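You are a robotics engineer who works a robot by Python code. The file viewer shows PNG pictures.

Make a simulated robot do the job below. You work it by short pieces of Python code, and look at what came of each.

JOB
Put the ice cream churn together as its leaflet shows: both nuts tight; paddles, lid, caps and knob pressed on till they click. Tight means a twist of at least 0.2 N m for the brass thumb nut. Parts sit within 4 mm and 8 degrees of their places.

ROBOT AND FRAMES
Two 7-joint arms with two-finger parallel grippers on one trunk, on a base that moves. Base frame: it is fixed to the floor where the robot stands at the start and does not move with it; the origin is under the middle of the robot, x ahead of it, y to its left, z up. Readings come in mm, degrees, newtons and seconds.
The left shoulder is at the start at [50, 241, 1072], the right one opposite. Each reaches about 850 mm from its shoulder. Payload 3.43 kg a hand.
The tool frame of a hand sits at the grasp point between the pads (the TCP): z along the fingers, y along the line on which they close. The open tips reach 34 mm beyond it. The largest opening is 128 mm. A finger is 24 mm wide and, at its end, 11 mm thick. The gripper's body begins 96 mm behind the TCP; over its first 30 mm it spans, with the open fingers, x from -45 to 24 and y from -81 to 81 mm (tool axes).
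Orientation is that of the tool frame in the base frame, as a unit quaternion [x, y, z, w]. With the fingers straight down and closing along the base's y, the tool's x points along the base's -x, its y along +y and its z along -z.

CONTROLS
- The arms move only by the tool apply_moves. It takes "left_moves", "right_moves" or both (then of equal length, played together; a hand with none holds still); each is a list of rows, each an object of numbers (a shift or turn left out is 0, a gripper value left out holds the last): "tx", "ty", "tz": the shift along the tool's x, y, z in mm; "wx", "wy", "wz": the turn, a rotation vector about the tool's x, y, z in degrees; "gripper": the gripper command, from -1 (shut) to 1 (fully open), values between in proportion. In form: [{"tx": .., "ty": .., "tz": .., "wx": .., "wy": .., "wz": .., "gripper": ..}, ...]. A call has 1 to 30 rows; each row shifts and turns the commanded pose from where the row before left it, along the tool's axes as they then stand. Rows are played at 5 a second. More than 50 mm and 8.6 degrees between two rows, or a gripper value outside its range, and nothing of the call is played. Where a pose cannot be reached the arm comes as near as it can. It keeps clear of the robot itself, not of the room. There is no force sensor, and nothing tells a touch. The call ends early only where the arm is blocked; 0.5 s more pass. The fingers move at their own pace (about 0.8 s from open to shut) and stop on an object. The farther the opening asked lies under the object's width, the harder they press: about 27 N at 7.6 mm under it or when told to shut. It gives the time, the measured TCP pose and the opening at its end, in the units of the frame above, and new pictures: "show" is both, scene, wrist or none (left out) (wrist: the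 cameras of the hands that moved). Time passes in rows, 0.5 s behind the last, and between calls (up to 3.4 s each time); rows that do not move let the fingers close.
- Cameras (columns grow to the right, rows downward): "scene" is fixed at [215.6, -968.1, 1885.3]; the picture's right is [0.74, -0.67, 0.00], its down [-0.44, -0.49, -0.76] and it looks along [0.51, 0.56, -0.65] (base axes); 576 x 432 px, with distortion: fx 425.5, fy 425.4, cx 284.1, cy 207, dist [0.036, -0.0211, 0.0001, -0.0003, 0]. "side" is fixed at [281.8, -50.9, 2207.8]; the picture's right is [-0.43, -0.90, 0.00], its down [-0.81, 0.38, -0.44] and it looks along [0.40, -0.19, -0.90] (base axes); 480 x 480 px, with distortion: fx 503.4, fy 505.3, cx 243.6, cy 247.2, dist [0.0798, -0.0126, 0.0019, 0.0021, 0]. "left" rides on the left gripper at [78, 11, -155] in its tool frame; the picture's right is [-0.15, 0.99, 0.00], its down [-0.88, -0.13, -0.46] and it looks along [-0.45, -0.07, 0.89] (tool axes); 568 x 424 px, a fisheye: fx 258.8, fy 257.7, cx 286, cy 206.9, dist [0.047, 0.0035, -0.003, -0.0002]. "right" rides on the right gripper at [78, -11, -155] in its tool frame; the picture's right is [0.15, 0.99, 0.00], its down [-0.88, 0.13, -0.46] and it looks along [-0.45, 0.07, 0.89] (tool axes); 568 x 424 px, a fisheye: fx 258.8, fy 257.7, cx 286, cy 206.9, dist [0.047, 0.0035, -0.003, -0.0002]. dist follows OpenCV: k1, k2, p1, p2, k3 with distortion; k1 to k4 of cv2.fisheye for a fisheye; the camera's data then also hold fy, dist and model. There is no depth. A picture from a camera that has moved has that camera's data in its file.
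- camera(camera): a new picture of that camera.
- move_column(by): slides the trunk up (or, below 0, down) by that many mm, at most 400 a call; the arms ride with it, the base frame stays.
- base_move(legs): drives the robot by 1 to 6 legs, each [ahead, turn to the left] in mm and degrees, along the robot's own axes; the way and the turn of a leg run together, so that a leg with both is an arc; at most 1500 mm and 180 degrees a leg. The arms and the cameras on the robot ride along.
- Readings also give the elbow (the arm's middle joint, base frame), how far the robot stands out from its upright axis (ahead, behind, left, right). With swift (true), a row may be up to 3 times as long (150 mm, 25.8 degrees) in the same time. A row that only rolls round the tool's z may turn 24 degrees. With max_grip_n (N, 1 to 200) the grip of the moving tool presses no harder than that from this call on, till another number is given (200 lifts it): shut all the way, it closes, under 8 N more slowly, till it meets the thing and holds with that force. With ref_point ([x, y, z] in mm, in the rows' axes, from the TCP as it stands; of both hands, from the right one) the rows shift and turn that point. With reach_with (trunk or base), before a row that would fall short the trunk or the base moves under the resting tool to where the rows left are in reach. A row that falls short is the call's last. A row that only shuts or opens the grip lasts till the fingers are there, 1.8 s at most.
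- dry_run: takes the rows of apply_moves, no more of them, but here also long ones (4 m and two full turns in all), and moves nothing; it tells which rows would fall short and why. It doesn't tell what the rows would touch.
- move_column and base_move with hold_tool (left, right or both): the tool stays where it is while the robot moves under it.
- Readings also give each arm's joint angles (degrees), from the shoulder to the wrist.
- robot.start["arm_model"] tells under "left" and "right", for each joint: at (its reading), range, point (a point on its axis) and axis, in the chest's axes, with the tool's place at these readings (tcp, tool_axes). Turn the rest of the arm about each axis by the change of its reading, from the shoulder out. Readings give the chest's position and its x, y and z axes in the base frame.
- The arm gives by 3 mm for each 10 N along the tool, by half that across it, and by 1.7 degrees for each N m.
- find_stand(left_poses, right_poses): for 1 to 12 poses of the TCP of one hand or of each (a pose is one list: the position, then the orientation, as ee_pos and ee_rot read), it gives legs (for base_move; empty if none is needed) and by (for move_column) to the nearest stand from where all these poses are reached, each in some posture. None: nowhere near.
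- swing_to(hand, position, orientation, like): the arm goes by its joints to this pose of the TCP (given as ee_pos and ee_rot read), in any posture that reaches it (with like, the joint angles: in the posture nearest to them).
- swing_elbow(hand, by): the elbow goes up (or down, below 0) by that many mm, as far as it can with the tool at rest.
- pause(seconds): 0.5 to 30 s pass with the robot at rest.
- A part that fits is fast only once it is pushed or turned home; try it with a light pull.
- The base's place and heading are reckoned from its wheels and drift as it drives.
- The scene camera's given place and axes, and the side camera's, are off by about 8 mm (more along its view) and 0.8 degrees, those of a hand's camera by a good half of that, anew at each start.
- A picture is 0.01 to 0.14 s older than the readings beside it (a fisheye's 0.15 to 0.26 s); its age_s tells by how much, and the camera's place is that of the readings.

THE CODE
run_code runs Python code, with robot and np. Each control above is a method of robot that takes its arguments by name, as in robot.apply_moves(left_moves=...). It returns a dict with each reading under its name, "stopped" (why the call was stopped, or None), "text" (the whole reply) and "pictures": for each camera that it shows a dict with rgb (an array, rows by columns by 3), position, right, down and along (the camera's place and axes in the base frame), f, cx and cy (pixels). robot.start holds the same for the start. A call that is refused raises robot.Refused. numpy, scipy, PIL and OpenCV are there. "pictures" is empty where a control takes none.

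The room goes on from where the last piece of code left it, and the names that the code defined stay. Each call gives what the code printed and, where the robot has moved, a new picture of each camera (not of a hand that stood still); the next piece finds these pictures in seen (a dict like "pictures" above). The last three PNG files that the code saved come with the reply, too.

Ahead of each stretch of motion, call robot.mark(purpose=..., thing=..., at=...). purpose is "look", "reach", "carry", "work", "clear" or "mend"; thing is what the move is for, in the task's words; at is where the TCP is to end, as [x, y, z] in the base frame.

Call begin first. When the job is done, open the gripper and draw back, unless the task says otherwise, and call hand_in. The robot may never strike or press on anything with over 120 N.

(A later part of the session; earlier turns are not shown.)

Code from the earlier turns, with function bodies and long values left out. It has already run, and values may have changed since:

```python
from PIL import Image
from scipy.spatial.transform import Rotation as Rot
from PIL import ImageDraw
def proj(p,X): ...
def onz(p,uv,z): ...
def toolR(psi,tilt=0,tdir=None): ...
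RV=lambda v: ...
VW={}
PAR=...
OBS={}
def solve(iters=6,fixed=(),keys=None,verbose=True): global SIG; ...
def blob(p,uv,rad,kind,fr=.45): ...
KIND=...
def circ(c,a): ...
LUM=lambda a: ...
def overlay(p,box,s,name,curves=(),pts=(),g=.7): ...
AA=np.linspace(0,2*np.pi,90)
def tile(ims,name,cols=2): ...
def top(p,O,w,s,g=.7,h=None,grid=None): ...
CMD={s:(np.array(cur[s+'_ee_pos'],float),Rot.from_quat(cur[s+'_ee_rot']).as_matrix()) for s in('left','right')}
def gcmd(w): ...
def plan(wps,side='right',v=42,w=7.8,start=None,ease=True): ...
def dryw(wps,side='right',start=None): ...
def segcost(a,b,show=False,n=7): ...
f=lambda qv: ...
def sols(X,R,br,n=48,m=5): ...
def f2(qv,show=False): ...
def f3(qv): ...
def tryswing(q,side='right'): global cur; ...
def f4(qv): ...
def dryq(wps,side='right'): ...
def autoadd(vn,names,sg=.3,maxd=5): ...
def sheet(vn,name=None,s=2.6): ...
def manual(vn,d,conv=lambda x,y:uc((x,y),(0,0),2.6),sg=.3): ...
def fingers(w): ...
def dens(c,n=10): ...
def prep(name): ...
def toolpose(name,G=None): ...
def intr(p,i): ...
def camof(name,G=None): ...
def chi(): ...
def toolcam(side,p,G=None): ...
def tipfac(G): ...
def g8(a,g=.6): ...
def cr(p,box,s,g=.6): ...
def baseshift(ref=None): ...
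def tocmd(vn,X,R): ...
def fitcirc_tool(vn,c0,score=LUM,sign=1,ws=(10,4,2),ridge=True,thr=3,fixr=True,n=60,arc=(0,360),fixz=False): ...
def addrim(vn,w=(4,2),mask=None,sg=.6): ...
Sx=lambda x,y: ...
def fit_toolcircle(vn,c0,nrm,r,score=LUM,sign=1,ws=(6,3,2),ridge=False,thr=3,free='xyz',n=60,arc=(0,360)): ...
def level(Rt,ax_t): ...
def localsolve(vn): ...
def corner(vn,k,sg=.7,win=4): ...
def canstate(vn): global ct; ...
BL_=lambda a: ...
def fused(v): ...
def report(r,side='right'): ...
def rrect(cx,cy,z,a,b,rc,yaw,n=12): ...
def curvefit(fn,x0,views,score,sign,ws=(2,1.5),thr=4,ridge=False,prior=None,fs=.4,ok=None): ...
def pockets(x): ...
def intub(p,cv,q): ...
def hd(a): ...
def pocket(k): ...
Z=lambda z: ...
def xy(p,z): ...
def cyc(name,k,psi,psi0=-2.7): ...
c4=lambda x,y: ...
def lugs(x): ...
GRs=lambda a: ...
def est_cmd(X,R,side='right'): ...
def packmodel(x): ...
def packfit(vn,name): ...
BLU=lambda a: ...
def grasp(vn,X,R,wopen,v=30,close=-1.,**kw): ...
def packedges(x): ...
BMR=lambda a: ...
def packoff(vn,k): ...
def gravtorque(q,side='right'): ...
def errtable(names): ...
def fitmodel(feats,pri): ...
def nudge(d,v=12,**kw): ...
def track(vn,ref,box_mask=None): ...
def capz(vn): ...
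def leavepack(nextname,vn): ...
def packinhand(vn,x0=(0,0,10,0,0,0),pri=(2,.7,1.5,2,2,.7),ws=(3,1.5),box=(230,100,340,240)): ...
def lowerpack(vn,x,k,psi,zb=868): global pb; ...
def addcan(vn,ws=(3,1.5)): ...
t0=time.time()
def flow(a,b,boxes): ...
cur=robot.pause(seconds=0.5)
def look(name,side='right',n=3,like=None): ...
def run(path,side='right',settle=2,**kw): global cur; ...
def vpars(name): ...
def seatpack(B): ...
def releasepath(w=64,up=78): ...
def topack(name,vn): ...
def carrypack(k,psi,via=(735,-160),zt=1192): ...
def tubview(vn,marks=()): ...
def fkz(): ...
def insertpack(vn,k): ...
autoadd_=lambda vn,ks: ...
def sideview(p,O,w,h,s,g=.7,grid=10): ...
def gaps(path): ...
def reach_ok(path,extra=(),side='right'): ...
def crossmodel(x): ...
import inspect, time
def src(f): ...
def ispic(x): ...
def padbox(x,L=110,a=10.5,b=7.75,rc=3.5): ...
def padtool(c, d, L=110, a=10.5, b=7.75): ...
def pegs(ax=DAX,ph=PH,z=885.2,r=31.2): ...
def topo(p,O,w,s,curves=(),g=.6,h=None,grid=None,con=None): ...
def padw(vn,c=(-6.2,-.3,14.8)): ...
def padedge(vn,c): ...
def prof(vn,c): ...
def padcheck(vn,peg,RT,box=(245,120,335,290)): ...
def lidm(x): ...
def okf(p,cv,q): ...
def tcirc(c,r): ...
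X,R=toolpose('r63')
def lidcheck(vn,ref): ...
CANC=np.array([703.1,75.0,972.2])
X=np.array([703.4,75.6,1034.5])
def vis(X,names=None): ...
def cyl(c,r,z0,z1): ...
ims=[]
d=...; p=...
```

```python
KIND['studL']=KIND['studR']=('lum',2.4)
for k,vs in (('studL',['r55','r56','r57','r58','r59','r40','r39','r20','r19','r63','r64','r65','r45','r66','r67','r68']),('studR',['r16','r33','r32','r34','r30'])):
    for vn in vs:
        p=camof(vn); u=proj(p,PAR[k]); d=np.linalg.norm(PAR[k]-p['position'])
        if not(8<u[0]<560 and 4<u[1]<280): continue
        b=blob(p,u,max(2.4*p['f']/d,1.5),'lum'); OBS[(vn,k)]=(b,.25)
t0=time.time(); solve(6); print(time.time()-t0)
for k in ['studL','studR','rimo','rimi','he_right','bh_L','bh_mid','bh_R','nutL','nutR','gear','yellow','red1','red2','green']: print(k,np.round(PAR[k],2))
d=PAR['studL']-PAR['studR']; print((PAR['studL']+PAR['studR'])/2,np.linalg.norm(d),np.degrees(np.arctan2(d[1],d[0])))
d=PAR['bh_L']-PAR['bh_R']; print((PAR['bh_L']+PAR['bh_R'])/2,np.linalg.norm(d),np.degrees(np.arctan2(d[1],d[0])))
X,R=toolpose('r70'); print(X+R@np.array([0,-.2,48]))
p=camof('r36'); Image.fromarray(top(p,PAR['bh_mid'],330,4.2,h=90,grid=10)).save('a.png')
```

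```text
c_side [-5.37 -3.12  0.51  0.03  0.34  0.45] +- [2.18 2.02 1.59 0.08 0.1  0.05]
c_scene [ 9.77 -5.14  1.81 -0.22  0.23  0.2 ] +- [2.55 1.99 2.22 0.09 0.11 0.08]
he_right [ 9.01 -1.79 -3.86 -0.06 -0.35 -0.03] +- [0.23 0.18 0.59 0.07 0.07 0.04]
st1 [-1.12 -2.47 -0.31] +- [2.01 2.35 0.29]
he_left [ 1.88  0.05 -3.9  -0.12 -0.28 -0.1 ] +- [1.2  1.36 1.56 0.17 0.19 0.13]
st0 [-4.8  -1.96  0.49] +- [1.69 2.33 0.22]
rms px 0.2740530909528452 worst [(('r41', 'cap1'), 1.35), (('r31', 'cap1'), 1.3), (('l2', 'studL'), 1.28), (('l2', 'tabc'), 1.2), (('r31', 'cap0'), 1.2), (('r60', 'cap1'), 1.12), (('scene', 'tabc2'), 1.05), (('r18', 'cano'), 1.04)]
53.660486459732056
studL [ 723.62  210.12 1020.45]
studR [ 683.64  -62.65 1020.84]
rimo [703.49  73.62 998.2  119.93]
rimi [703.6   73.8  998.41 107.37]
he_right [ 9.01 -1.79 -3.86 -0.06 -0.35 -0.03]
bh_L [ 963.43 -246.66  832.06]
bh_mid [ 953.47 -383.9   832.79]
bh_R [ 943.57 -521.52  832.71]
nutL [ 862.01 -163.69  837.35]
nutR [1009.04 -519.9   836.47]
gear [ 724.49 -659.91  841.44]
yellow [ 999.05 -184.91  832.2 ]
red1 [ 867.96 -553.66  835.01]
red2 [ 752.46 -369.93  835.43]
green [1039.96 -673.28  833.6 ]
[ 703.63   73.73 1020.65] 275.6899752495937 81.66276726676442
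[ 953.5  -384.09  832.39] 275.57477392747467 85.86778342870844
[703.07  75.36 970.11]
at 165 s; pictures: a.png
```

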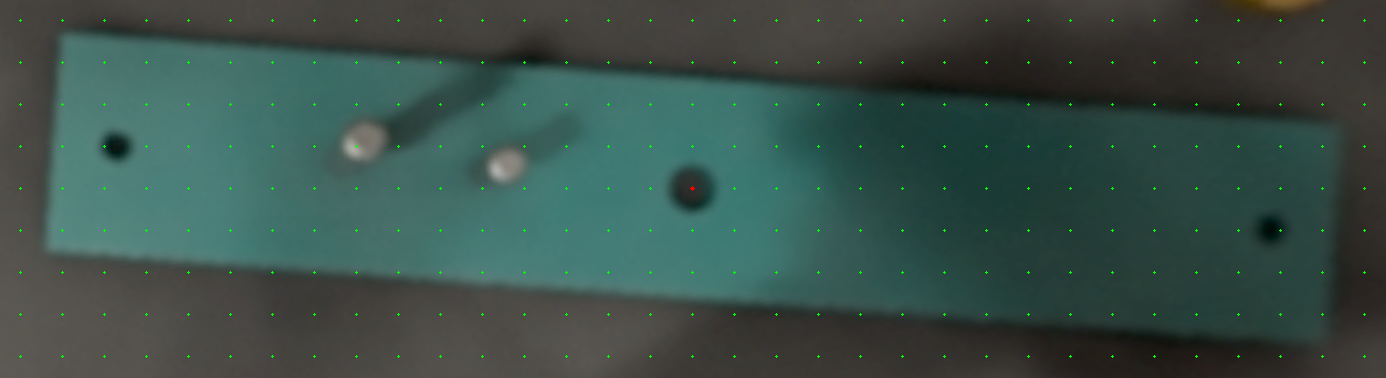

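```python
Xc,Rc=CMD['right']
robot.mark(purpose='clear',thing='lid',at=[703.6,73.8,1078.])
Xd=Xc+[.3,-1.0,-6.8]
run([(Xc+[.3,-1.,-2],Rc,-1.),(Xd,Rc,-1.),(Xd,Rc,-1.),(Xd,Rc,gcmd(40))],settle=1)
look('r71'); addrim('r71',(4,2)); autoadd('r71',['cap0','cap1','studL'],maxd=3); localsolve('r71'); p=camof('r71')
x,data,m=curvefit(lidm,[703.5,74,977.5,56.2],['r71'],LUM,0,ws=(3,2),ok=okf,prior=[9,9,9,.01]); print('lid',x,m)
BH=85.87; RBg=toolR(BH); Xg=xy(PAR['bh_mid']+12*hd(BH),860.5)
path=plan([(xy(Xd,1045),Rc,40),(xy(Xd,1076)+[2,-8,0],Rc,44),((716,-70,1080),toolR(84),56),((742,-190,1050),toolR(85),70),((830,-320,960),RBg,74),(xy(Xg,905)+[-14,2,0],RBg,74),(xy(Xg,880),RBg,72)])
gaps(path); reach_ok(path,[(Xg,RBg)])
```

```text
t 166.8 stop None pos [ 704.1   76.4 1012.9] err [ 0.   1.9 -1.5] fkerr [ 0.02  0.79 -0.66] rerr [ 0.08 -0.09 -0.22] open 39.6 q [100.8, 42.9, -90.4, 97.1, -81.3, 95.8, 20.1] elbow [753.5, -220.8, 1217.4] chestz 1170.9
lid [703.19  74.85 977.41  56.2 ] 0.12886836689985026
rows 17 shelf/wall gaps: hand 57 wrist 33
every row is in reach
at 167 s; pictures: scene, right, side
```

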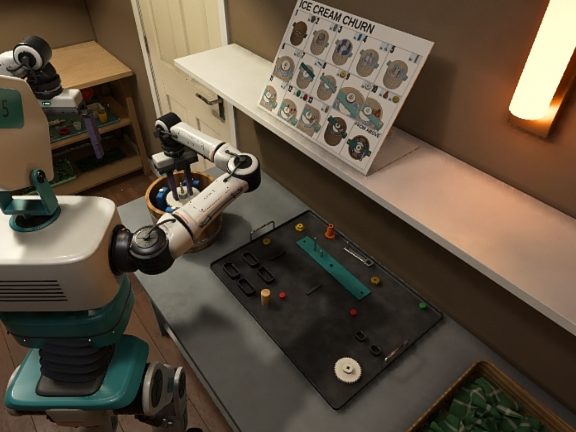

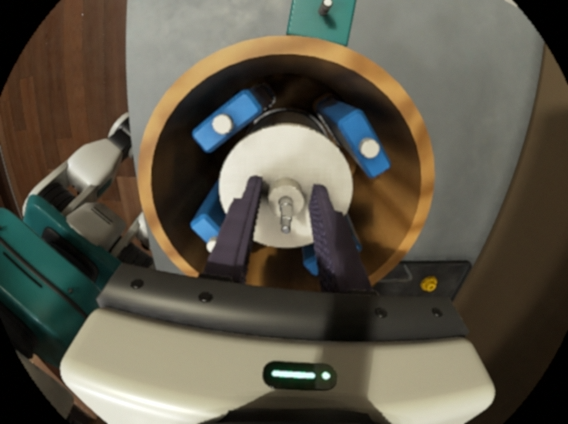

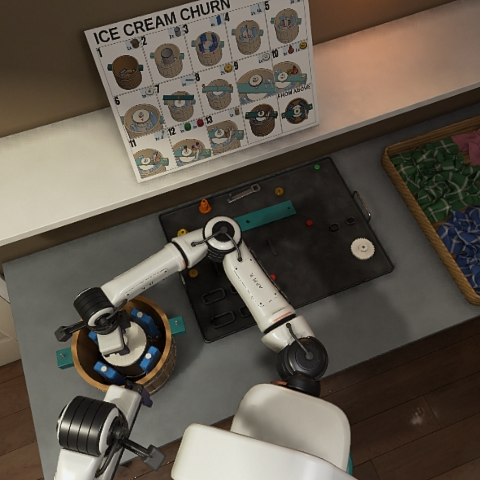

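```python
robot.mark(purpose='reach',thing='bridge',at=[float(v) for v in Xg])
run(path); p=look('r72'); print(autoadd('r72',['red1','red2','nutL','nutR','bh_L','bh_R','bh_mid','yellow'],maxd=4)); localsolve('r72'); X,R=toolpose('r72'); print(PAR['n_r72'],X,X-Xg,Rot.from_matrix(R@RBg.T).as_rotvec(degrees=True)); sheet('r72','a.png')
```

```text
t 170.7 stop None pos [ 953.2 -376.   878.4] err [-1.13 -4.07 -1.6 ] fkerr [-0.5  -1.96  1.58] rerr [-0.15  0.33 -0.17] open 71.8 q [94.8, 94.5, -104.6, 70.5, -87.1, 80.9, -61.8] elbow [674.5, -475.5, 1162.8] chestz 1168.7
['red2', 'bh_L', 'bh_mid']
[-0.34  0.31 -0.32  0.01 -0.03  0.1 ] [ 952.83 -374.44  879.75] [-1.51 -2.51 19.25] [-0.08  0.31  0.01]
at 171 s; pictures: scene, right, side, a.png
```

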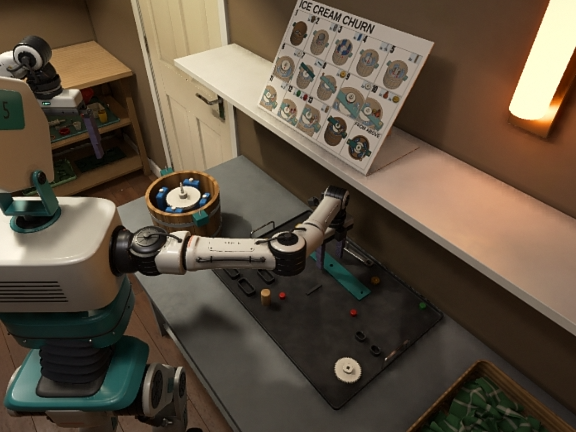

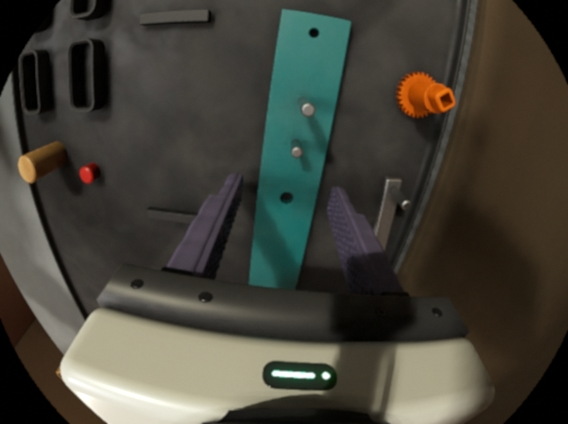

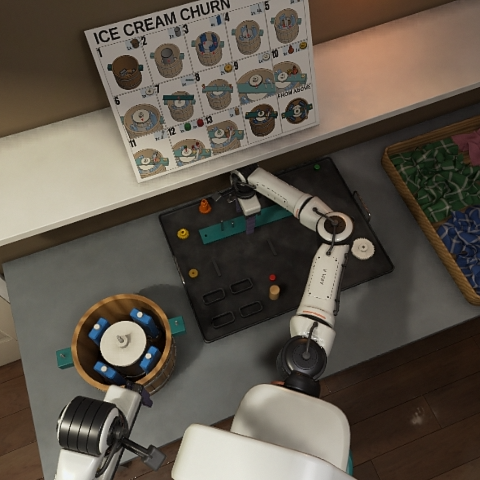

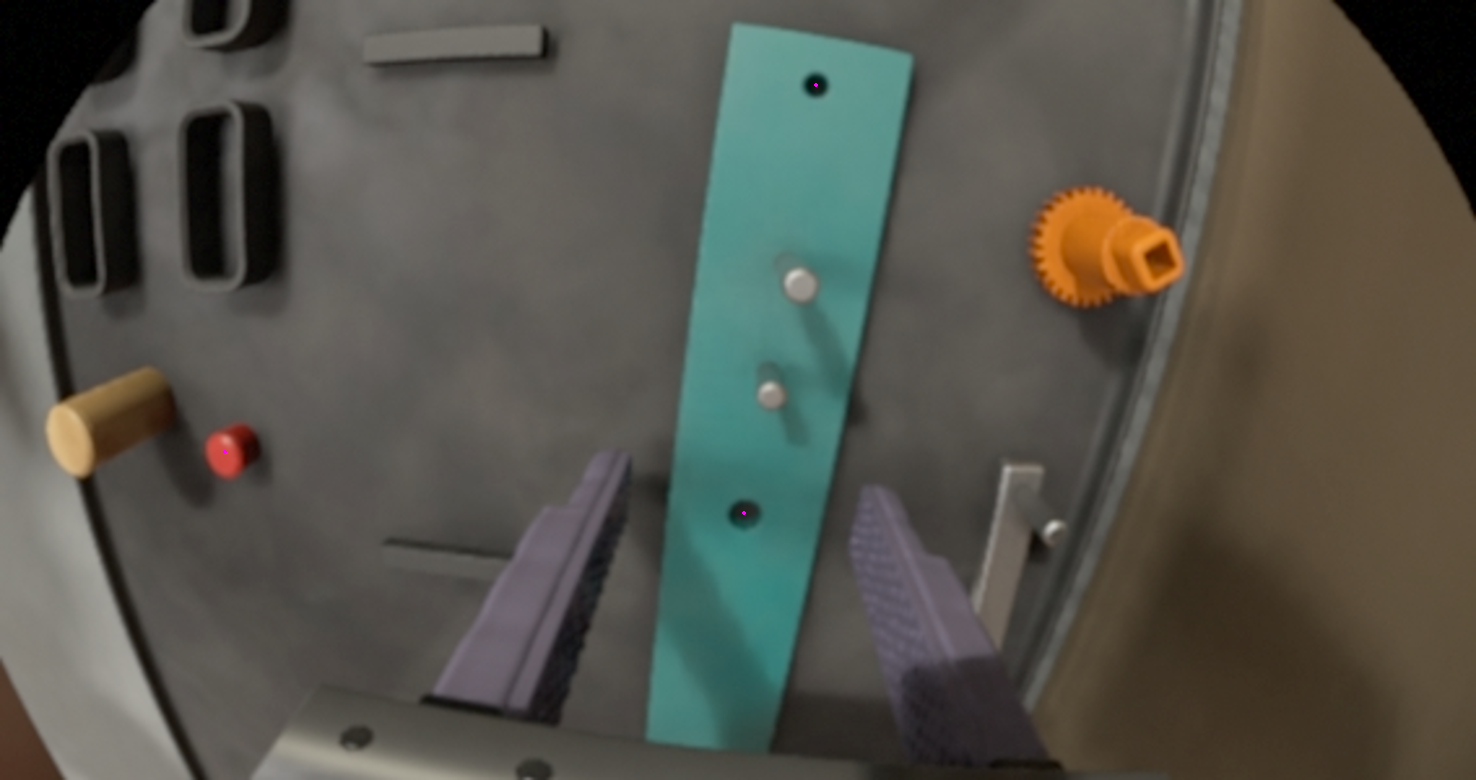

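```python
print(onz(p,Sx(385,548),830),onz(p,Sx(505,562),830))
rib=onz(p,Sx(505,562),830); assert rib[1]<-400 or rib[0]<895
Xc,Rc=tocmd('r72',Xg,RBg); Xc[:2]=(Xc[:2]*.6+Xg[:2]*.4); Xc[2]=861.3
run(plan([(Xc,Rc,66)],v=8,ease=False)); p=look('r73'); print(autoadd('r73',['red2','bh_L','bh_mid'],maxd=4)); localsolve('r73'); X,R=toolpose('r73'); print(PAR['n_r73'],X,X-Xg,Rot.from_matrix(R@RBg.T).as_rotvec(degrees=True)); sheet('r73','a.png')
```

```text
[ 816.57 -410.13  830.  ] [ 866.66 -412.11  830.  ]
t 171.8 stop None pos [ 954.2 -372.7  859.4] err [-1.04 -2.28 -1.9 ] fkerr [-0.43 -1.91  1.45] rerr [ 0.16  0.22 -0.16] open 65.8 q [92.7, 93.7, -106.6, 69.8, -85.2, 76.8, -61.9] elbow [680.1, -471.3, 1162.3] chestz 1168.8
['red2', 'bh_L', 'bh_mid']
[ 0.44  0.32 -1.16  0.01 -0.11  0.07] [ 954.54 -371.89  860.47] [ 0.2   0.04 -0.03] [ 0.21 -0.18 -0.03]
at 172 s; pictures: scene, right, side, a.png
```

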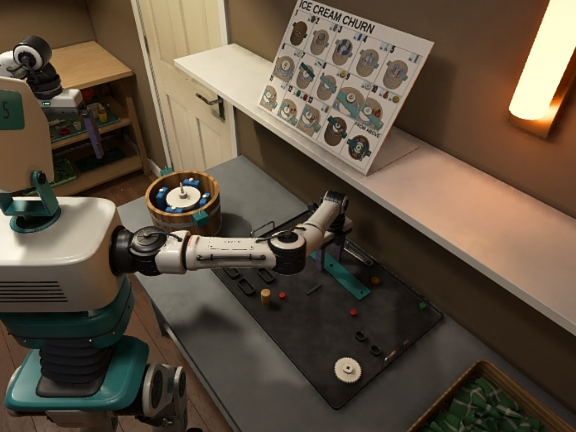

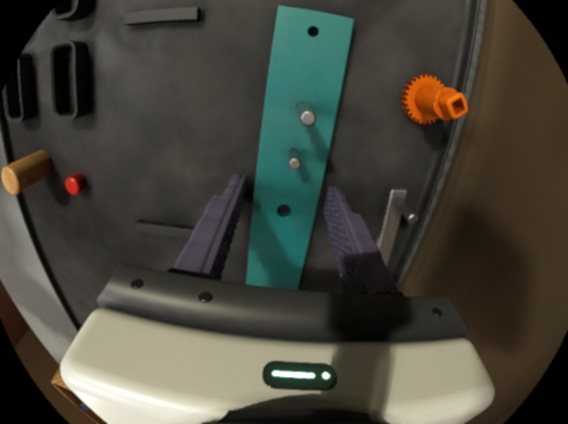

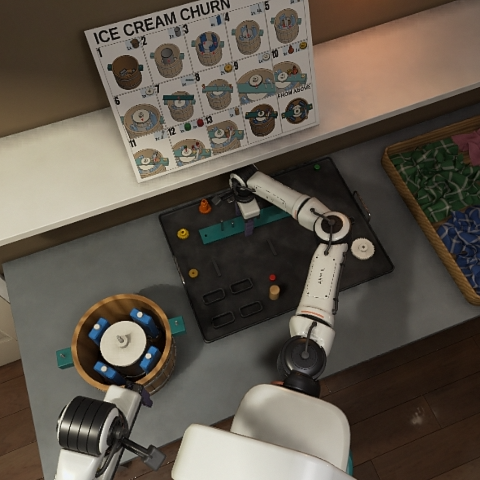

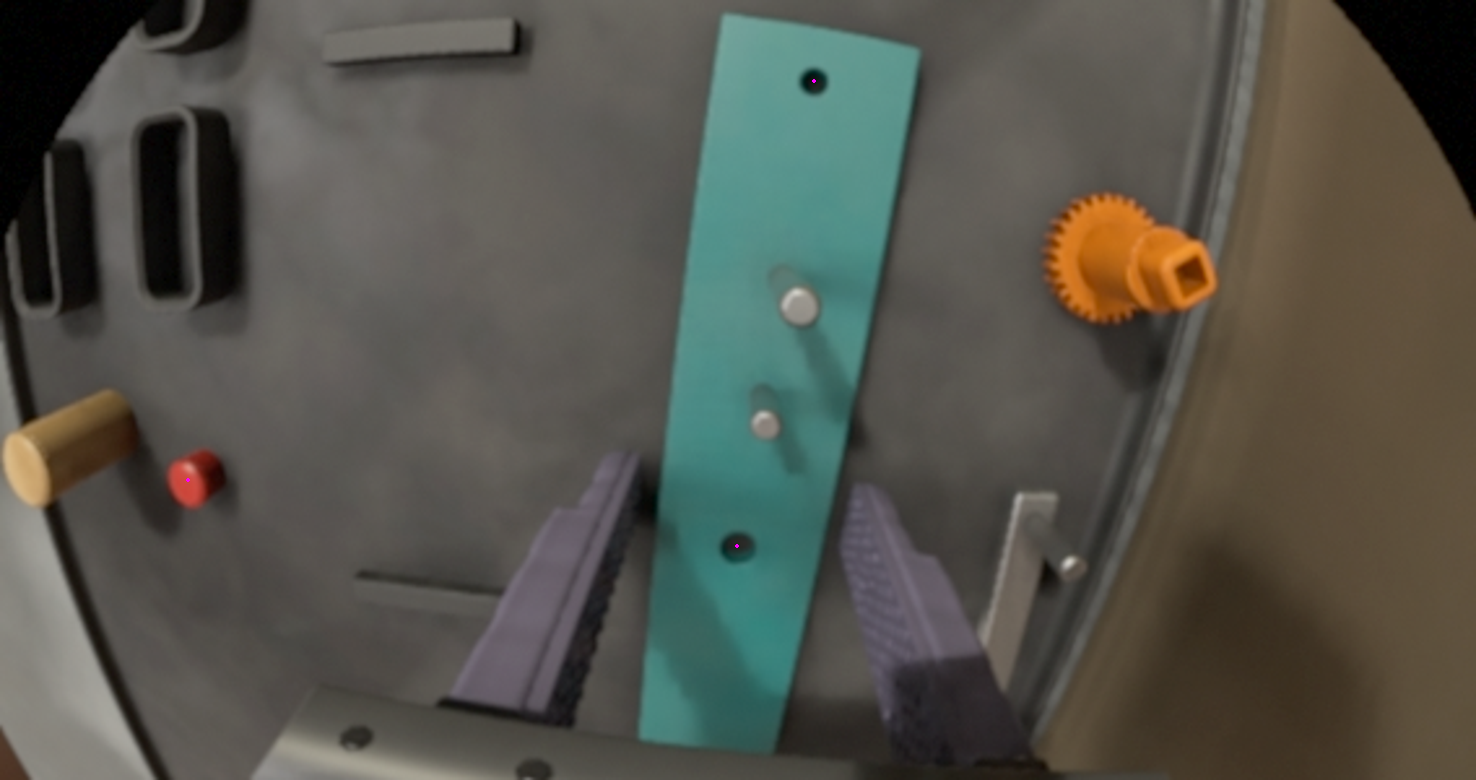

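```python
Xc,Rc=CMD['right']
r=run([(Xc,Rc,-1.)],settle=0); look('r74'); autoadd('r74',['red2'],maxd=4)
SM=(PAR['studL']+PAR['studR'])/2; SH_=81.66; RB2=toolR(SH_+180)
Xt=xy(SM+12*hd(SH_+180),1083)
carry=plan([(Xc+[0,0,14],Rc),(Xc+[-5,0,36],Rc),((915,-368,935),toolR(97)),((830,-350,978),toolR(135)),((765,-300,1040),toolR(175)),((740,-220,1070),toolR(208)),((724,-110,1088),toolR(238)),((708,20,1090),toolR(259)),(Xt,RB2)],w=8.2)
gaps(carry); ok=reach_ok(carry,[(xy(Xt,1030),RB2)])
BP=np.array([[u,v,36] for u in np.linspace(-165,141,13) for v in (-26,26)])
for x,R_,g in carry:
    W_=BP@R_.T+x; print(np.round(x),round(np.degrees(np.arctan2(R_[1,0],R_[0,0]))%360),'bottom %.0f xmax %.0f tubdist %.0f'%(W_[:,2].min(),W_[:,0].max(),np.linalg.norm(W_[:,:2]-SM[:2],axis=1).min()))
```

```text
t 172.9 stop None pos [ 954.2 -372.7  859.4] err [-1.04 -2.28 -1.9 ] fkerr [-0.51 -1.4   1.54] rerr [ 0.17  0.38 -0.15] open 51.9 q [92.7, 93.6, -106.6, 69.7, -85.1, 76.9, -62.0] elbow [680.1, -471.3, 1162.3] chestz 1168.7
rows 25 shelf/wall gaps: hand 58 wrist 18
every row is in reach
[ 954. -370.  886.] 86 bottom 849 xmax 990 tubdist 382
[ 934. -370.  920.] 92 bottom 884 xmax 964 tubdist 363
[ 908. -367.  940.] 100 bottom 904 xmax 961 tubdist 343
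[ 888. -364.  951.] 108 bottom 915 xmax 963 tubdist 333
[ 869. -361.  959.] 116 bottom 923 xmax 964 tubdist 323
[ 852. -357.  966.] 124 bottom 930 xmax 965 tubdist 313
[ 836. -352.  974.] 132 bottom 938 xmax 965 tubdist 309
[ 821. -346.  985.] 140 bottom 949 xmax 964 tubdist 310
[ 806. -338.  998.] 148 bottom 962 xmax 959 tubdist 315
[ 792. -329. 1011.] 156 bottom 975 xmax 953 tubdist 323
[ 779. -318. 1025.] 164 bottom 989 xmax 945 tubdist 331
[ 768. -305. 1036.] 172 bottom 1000 xmax 935 tubdist 340
[ 760. -291. 1045.] 180 bottom 1009 xmax 925 tubdist 339
[ 753. -274. 1053.] 188 bottom 1017 xmax 920 tubdist 325
[ 748. -254. 1061.] 196 bottom 1025 xmax 913 tubdist 301
[ 742. -231. 1067.] 204 bottom 1031 xmax 904 tubdist 268
[ 738. -208. 1073.] 212 bottom 1037 xmax 891 tubdist 230
[ 733. -180. 1079.] 220 bottom 1043 xmax 876 tubdist 187
[ 729. -150. 1084.] 228 bottom 1048 xmax 859 tubdist 143
[ 725. -118. 1088.] 236 bottom 1052 xmax 838 tubdist 99
[ 720.  -78. 1089.] 244 bottom 1053 xmax 817 tubdist 57
[ 715.  -37. 1090.] 250 bottom 1054 xmax 796 tubdist 26
[ 710.    3. 1090.] 256 bottom 1054 xmax 774 tubdist 5
[ 705.   44. 1087.] 261 bottom 1051 xmax 757 tubdist 22
[ 702.   62. 1083.] 262 bottom 1047 xmax 752 tubdist 26
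at 173 s; pictures: scene, right, side
```

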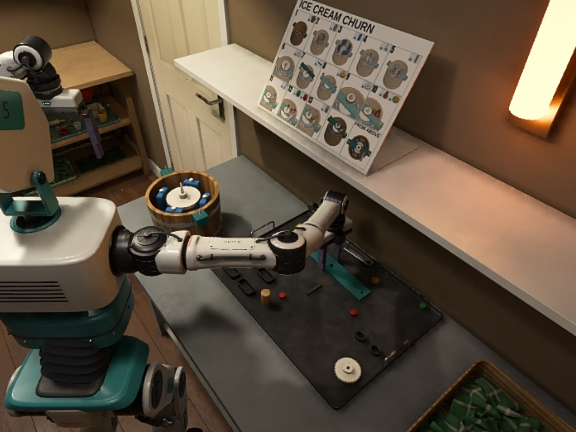

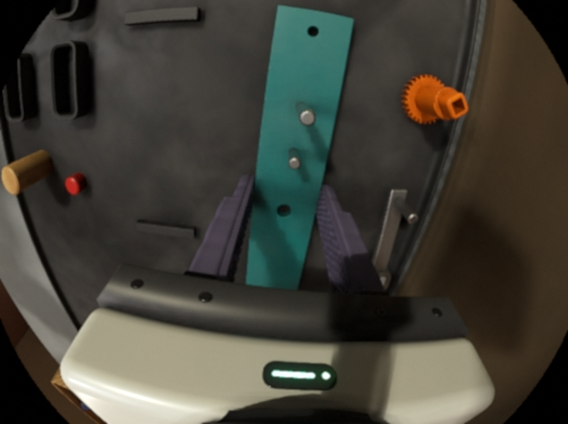

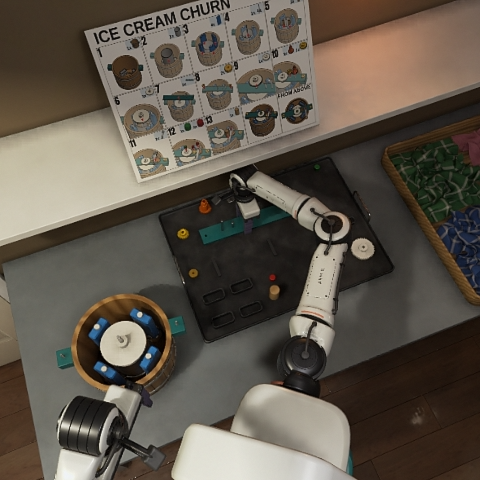

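```python
robot.mark(purpose='carry',thing='bridge',at=[float(v) for v in xy(Xt,1034)])
def brtool(vn,guess=None):
    q=toolcam('right',VW[vn]['p']); g=guess or {}
    out={}
    for k,X,rad in (('end',[126,0,27.8],3.5),('mid',[-12,0,27.8],5.3)):
        u=proj(q,np.array(X,float)); out[k]=blob(q,u,rad*q['f']/np.linalg.norm(X-q['position']),'dark')
    return q,out
run([(Xc+[0,0,8],Rc,-1.),carry[0]],settle=1); look('r75')
a=brtool('r74')[1]; b=brtool('r75')[1]; print(a,b)
assert np.linalg.norm(a['end']-b['end'])<3 and cur['right_gripper_width']>50
run(carry[1:]); look('r76'); addrim('r76',(4,2)); print(autoadd('r76',['cap0','cap1','cap2','cap3'],maxd=3)); localsolve('r76'); print(PAR['n_r76'],toolpose('r76')[0],brtool('r76')[1]); sheet('r76','a.png')
```

```text
t 173.8 stop None pos [ 951.4 -373.1  884. ] err [-2.42 -2.68 -1.88] fkerr [-2.39 -2.82  1.83] rerr [ 0.17  0.38 -0.15] open 51.9 q [94.2, 95.4, -102.7, 71.8, -87.5, 81.7, -61.2] elbow [671.9, -478.7, 1164.7] chestz 1168.7
{'end': array([312.53,  30.84]), 'mid': array([283.03, 209.58])} {'end': array([312.54,  30.82]), 'mid': array([282.91, 209.19])}
t 179.3 stop None pos [ 700.4   62.1 1081.4] err [-1.49  0.24 -1.6 ] fkerr [-1.02  0.78 -1.31] rerr [-0.07  0.09 -0.01] open 51.9 q [104.2, 42.7, -82.7, 95.4, -77.5, 105.6, -158.3] elbow [748.3, -221.9, 1232.6] chestz 1172.3
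['cap3']
[-0.03 -0.15 -0.42 -0.06 -0.01  0.04] [ 701.     62.6  1081.39] {'end': array([312.93,  31.28]), 'mid': array([283.43, 213.74])}
at 179 s; pictures: scene, right, side, a.png
```

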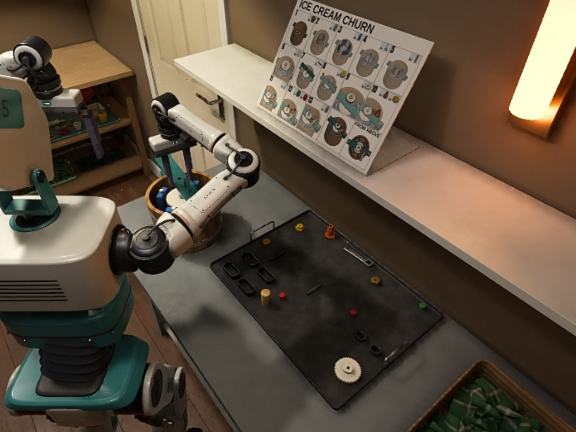

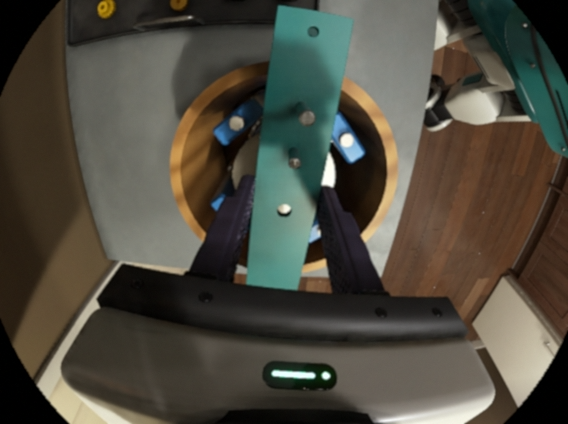

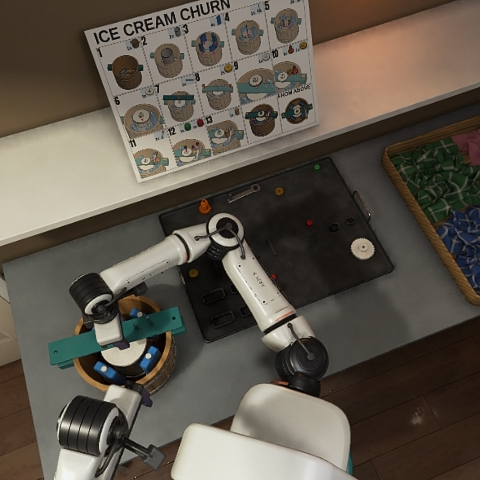

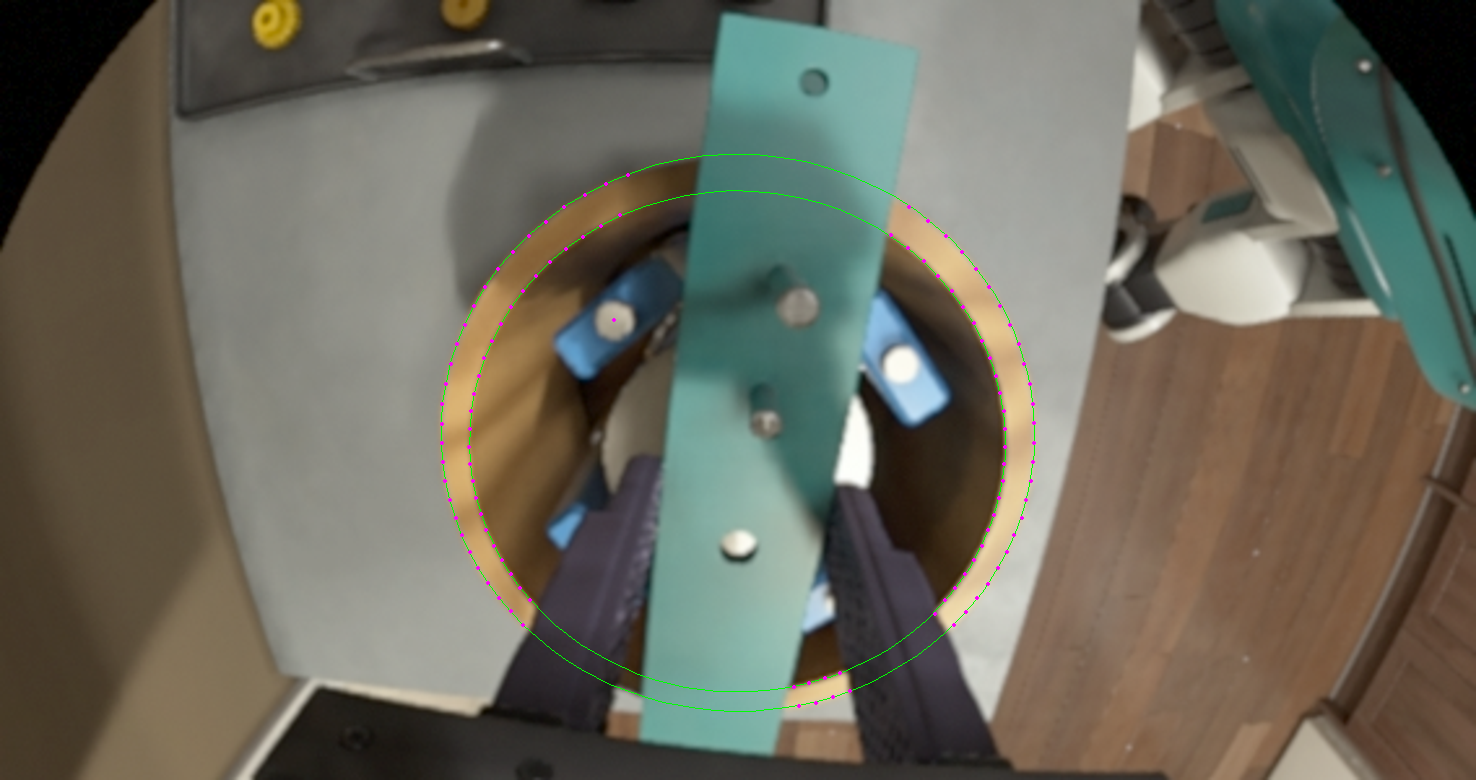

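```python
print(autoadd('r76',['yellow','nutL'],maxd=4)); localsolve('r76'); print(PAR['n_r76'])
A36=np.linspace(0,2*np.pi,37)
def brmodel(x):
    Q=RV([0,x[4],x[3]]); c=np.array(x[:3]); w=x[5]; L=x[6]
    u=np.linspace(25,L-3,40); u2=np.linspace(-70,-30,12)
    cs=[np.c_[u,np.full(40,w),0*u],np.c_[u,np.full(40,-w),0*u],np.c_[u2,np.full(12,w),0*u2],np.c_[u2,np.full(12,-w),0*u2],np.c_[np.full(14,L),np.linspace(-22,22,14),np.zeros(14)],circ([137.85,0,0,x[7]],A36),circ([0,0,0,x[8]],A36)]
    return [k@Q.T+c for k in cs]
GL=lambda a:a[...,1]-a[...,0]*.8
BRX={}
for vn in ['r73','r74','r75','r76']:
    q=toolcam('right',VW[vn]['p']); x,data,m=curvefit(brmodel,[-12,0,27.8,0,0,26,153,3.5,5.3],[q],GL,0,ws=(3,1.5,1.2),thr=1.5,prior=[9,9,9,9,9,.02,9,9,9]); BRX[vn]=x; print(vn,x,round(m,3))
overlay(q,(234,0,374,290),3.5,'a.png',brmodel(x))
def brpose(vn,x):
    X,R=toolpose(vn); Q=R@RV([0,x[4],x[3]]); c=X+R@x[:3]
    return c+Q@[137.85,0,0],c,c+Q@[-137.85,0,0]
for h,s in zip(brpose('r76',x),(PAR['studR'],SM,PAR['studL'])): print(h,h-s)
```

```text
['yellow']
[-0.1  -0.09 -0.38 -0.1  -0.04  0.04]
r73 [-12.65   0.01  27.54  -0.04  -0.28  26.01 152.9    3.42   5.5 ] 0.069
r74 [-12.56  -0.11  27.65  -0.05  -0.26  26.01 152.94   3.44   5.56] 0.074
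r75 [-12.67  -0.05  27.25  -0.08  -0.2   26.02 152.87   3.54   5.43] 0.071
r76 [-12.15   0.13  28.96  -0.03  -0.98  26.22 153.23   3.88   6.34] 0.182
[ 682.82  -61.85 1050.7 ] [-0.83  0.8  29.86]
[ 702.53   74.57 1052.42] [-1.1   0.83 31.77]
[ 722.25  210.99 1054.13] [-1.37  0.87 33.68]
at 179 s; pictures: a.png
```

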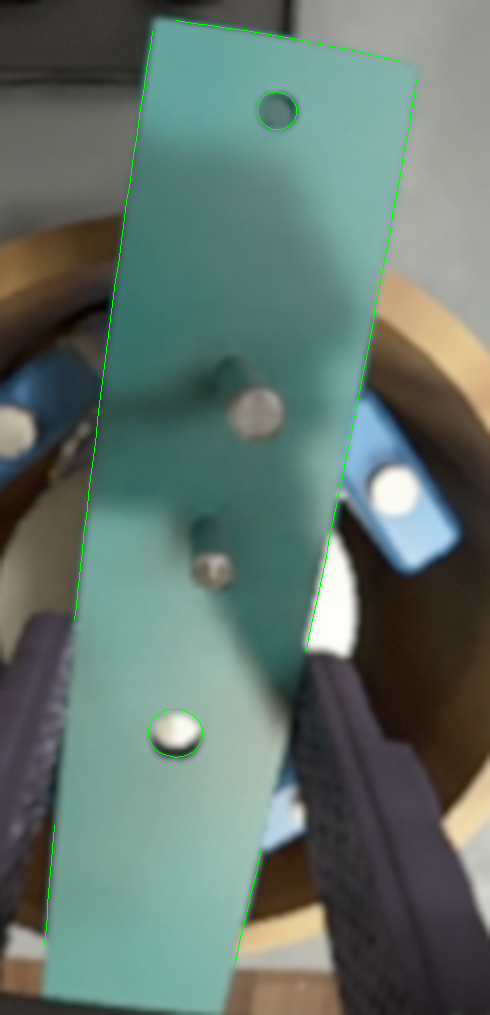

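```python
BX=np.array([-12.6,-.05,27.5,-.05,-.1])
def brcheck(vn,pic=True):
    look(vn); addrim(vn,(4,2)); autoadd(vn,['cap2','cap3','yellow','nutL'],maxd=3); localsolve(vn); p=camof(vn)
    print('fkz',round(fkz(),1),'n',PAR['n_'+vn])
    for k,h,s in zip('RML',brpose(vn,BX),(PAR['studR'],SM,PAR['studL'])): print(k,np.round(h-s-[0,0,8],2))
    if pic: tile([overlay(p,(270,0,360,130),5,None,[],g=.8),overlay(p,(240,130,330,260),5,None,[],g=.8)],'a.png')
for k,h,s in zip('RML',brpose('r76',BX),(PAR['studR'],SM,PAR['studL'])): print(k,np.round(h-s-[0,0,8],2))
d=SM+[0,0,8+4.5]-brpose('r76',BX)[1]; print(d)
Xc,Rc=CMD['right']; dd=d*[.75,.7,1]
run([(Xc+dd*[1,1,f],Rc,-1.) for f in (.25,.65,1)]); brcheck('r77')
```

```text
R [-0.54  1.21 25.44]
M [-0.86  1.26 25.23]
L [-1.19  1.31 25.01]
[  0.86  -1.26 -20.73]
t 180.8 stop None pos [ 701.3   60.5 1060.5] err [-1.24 -0.48 -1.77] fkerr [-1.64 -0.6  -1.46] rerr [-0.07  0.09 -0.01] open 51.9 q [102.0, 43.9, -83.3, 97.5, -79.0, 103.6, -157.9] elbow [749.7, -227.1, 1223.0] chestz 1172.3
fkz -1.5 n [-0.54  0.27 -0.08 -0.12  0.   -0.08]
R [-1.2  -0.65  5.03]
M [-1.26 -0.64  4.95]
L [-1.31 -0.62  4.87]
at 181 s; pictures: scene, right, side, a.png
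```

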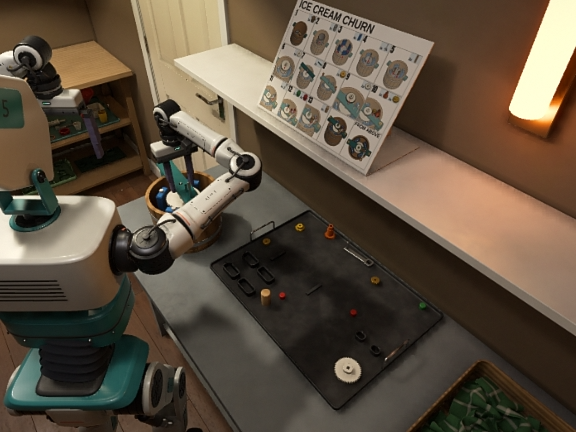

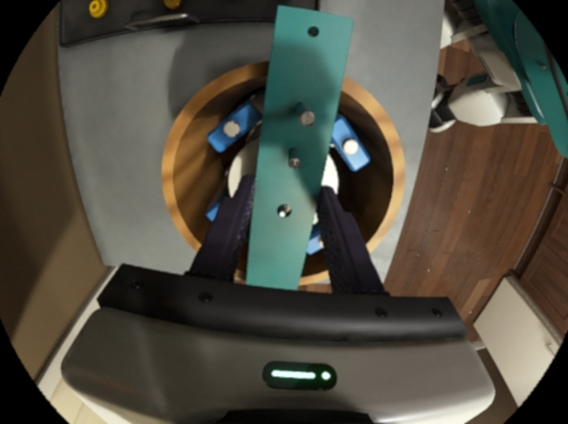

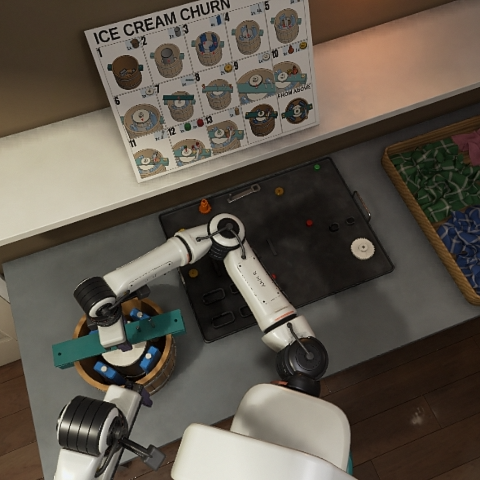

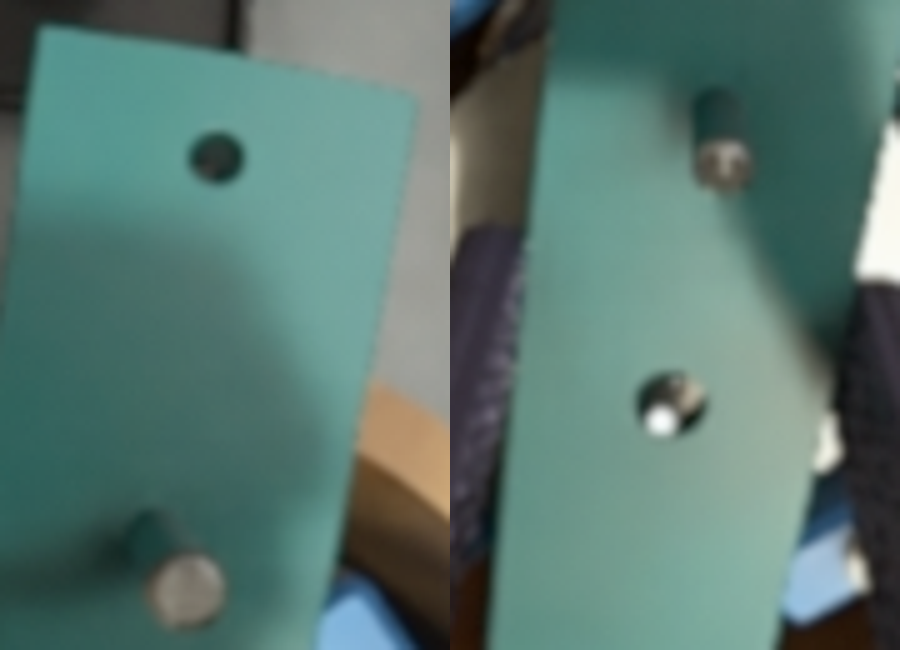

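```python
p=camof('r77'); uv=blob(p,np.array([240+(659-450)/5-.5,130+419/5-.5]),2.6,'lum'); print(uv,onz(p,uv,1035.5),onz(p,uv,1034.5))
Xc,Rc=CMD['right']
run([(Xc+[1.0,.5,-d],Rc,-1.) for d in (1,3)]); brcheck('r78')
```

```text
[281.78 213.99] [ 703.79   75.34 1035.5 ] [ 703.8   75.9 1034.5]
t 181.7 stop None pos [ 702.3   60.9 1057.7] err [-1.24 -0.58 -1.57] fkerr [-1.17 -0.36 -1.61] rerr [-0.07  0.09 -0.01] open 51.9 q [101.7, 43.9, -83.5, 97.4, -79.4, 103.3, -158.2] elbow [751.3, -223.8, 1221.8] chestz 1172.3
fkz -1.6 n [ 0.03  0.03 -0.1  -0.04  0.    0.03]
R [ 1.25 -0.23  1.7 ]
M [ 0.9  -0.17  1.74]
L [ 0.55 -0.11  1.77]
at 182 s; pictures: scene, right, side, a.png
```

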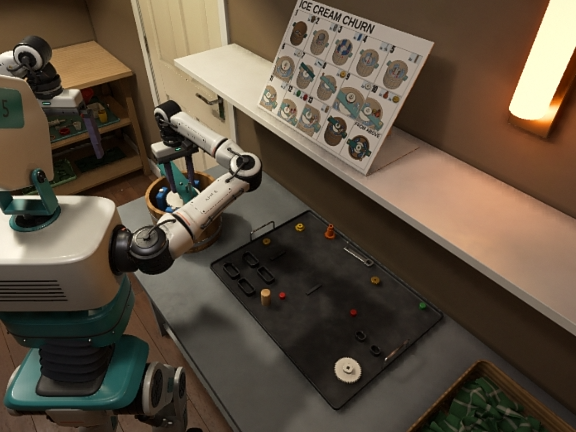

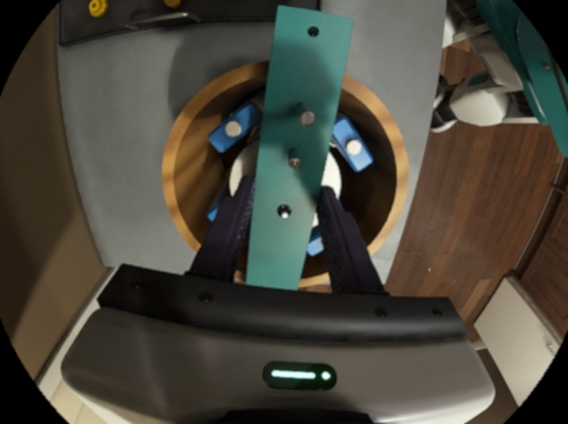

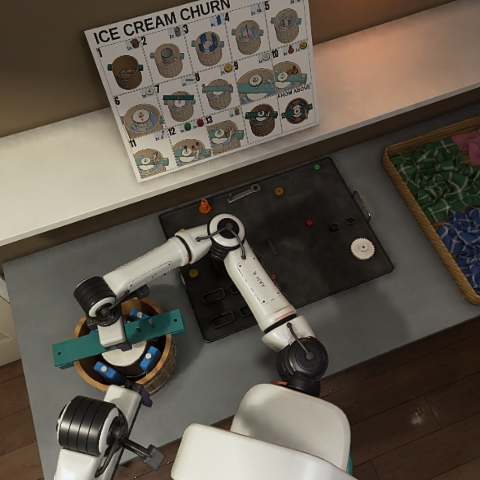

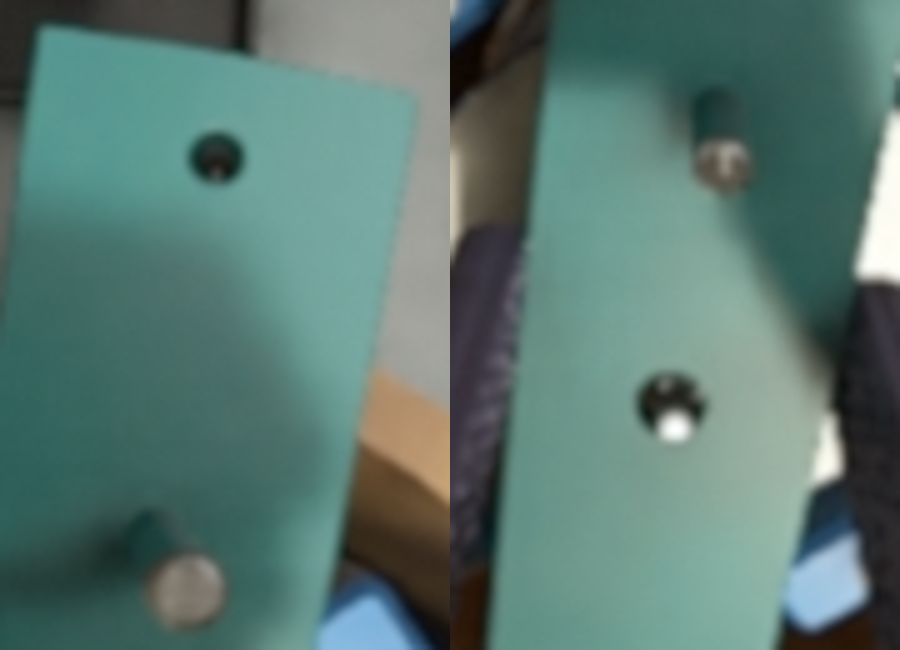

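```python
Xc,Rc=CMD['right']
run([(Xc+[-.4,.1,-d],Rc,-1.) for d in (1.5,4,6.5)]); brcheck('r79')
```

```text
t 182.8 stop None pos [ 703.9   61.7 1050.6] err [ 0.76  0.12 -2.17] fkerr [-0.04 -0.54 -2.27] rerr [ 0.01  0.16 -0.1 ] open 51.9 q [100.9, 44.2, -83.7, 97.8, -80.0, 102.6, -158.1] elbow [754.3, -226.7, 1217.2] chestz 1172.3
fkz -2.3 n [-0.6   0.16  0.53 -0.05  0.01  0.04]
R [ 0.77  0.15 -5.05]
M [ 0.92  0.13 -5.04]
L [ 1.06  0.12 -5.04]
at 183 s; pictures: scene, right, side, a.png
```

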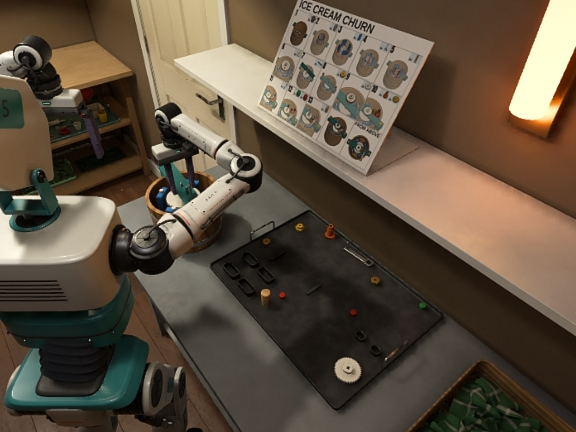

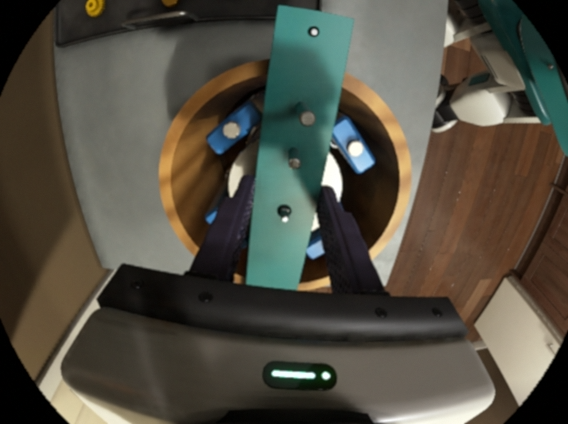

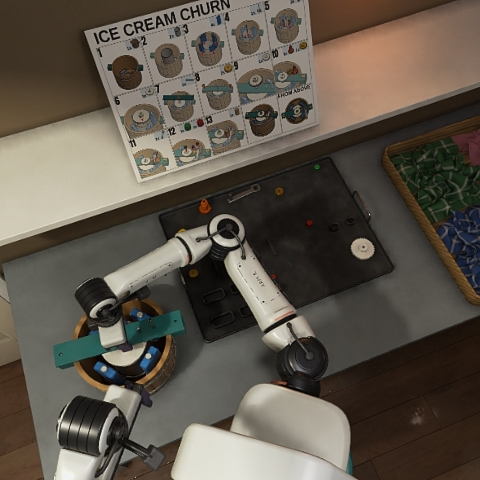

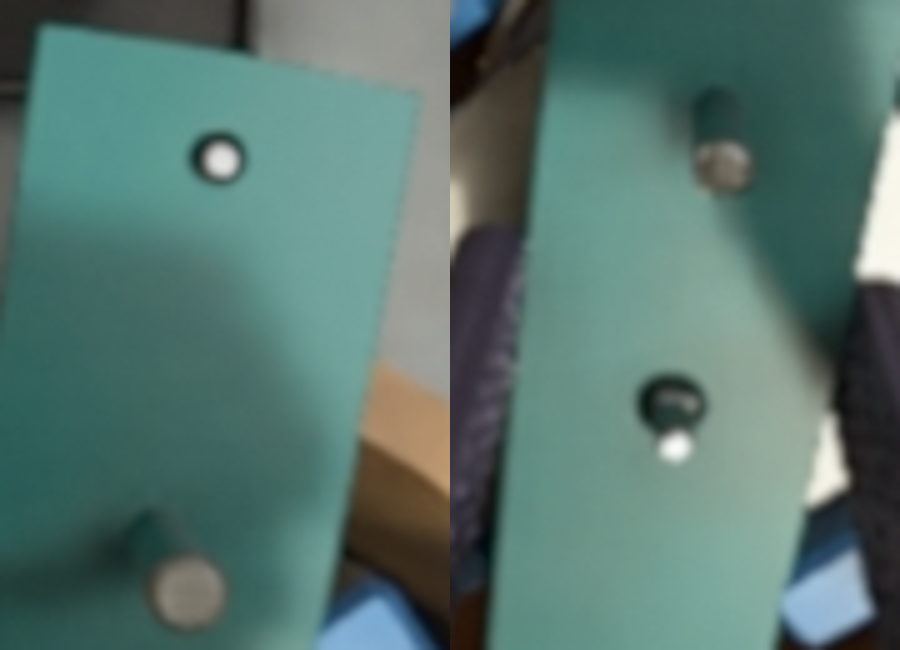

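```python
Xc,Rc=CMD['right']
run([(Xc+[-.4,0,-d],Rc,-1.) for d in (4,9,14,17.5,19.5)]); brcheck('r80')
q=toolcam('right',VW['r80']['p']); print(flow(VW['r79']['p'],VW['r80']['p'],[(290,100,325,135),(280,145,310,175),(268,0,300,22)]))
```

```text
t 184.3 stop None pos [ 702.1   61.5 1032.9] err [-0.64 -0.08 -0.37] fkerr [-0.36 -0.03  0.71] rerr [ 0.16 -0.01 -0.1 ] open 51.9 q [99.2, 44.7, -84.3, 99.2, -81.6, 100.8, -157.8] elbow [750.3, -227.8, 1210.3] chestz 1172.3
fkz 0.7 n [-0.09  0.07  0.01 -0.03  0.    0.03]
R [  0.63   0.56 -22.56]
M [  0.55   0.58 -21.97]
L [  0.46   0.6  -21.39]
[array([-0.29,  0.35]), array([0.16, 0.37]), array([-0.05,  0.11])]
at 184 s; pictures: scene, right, side, a.png
```

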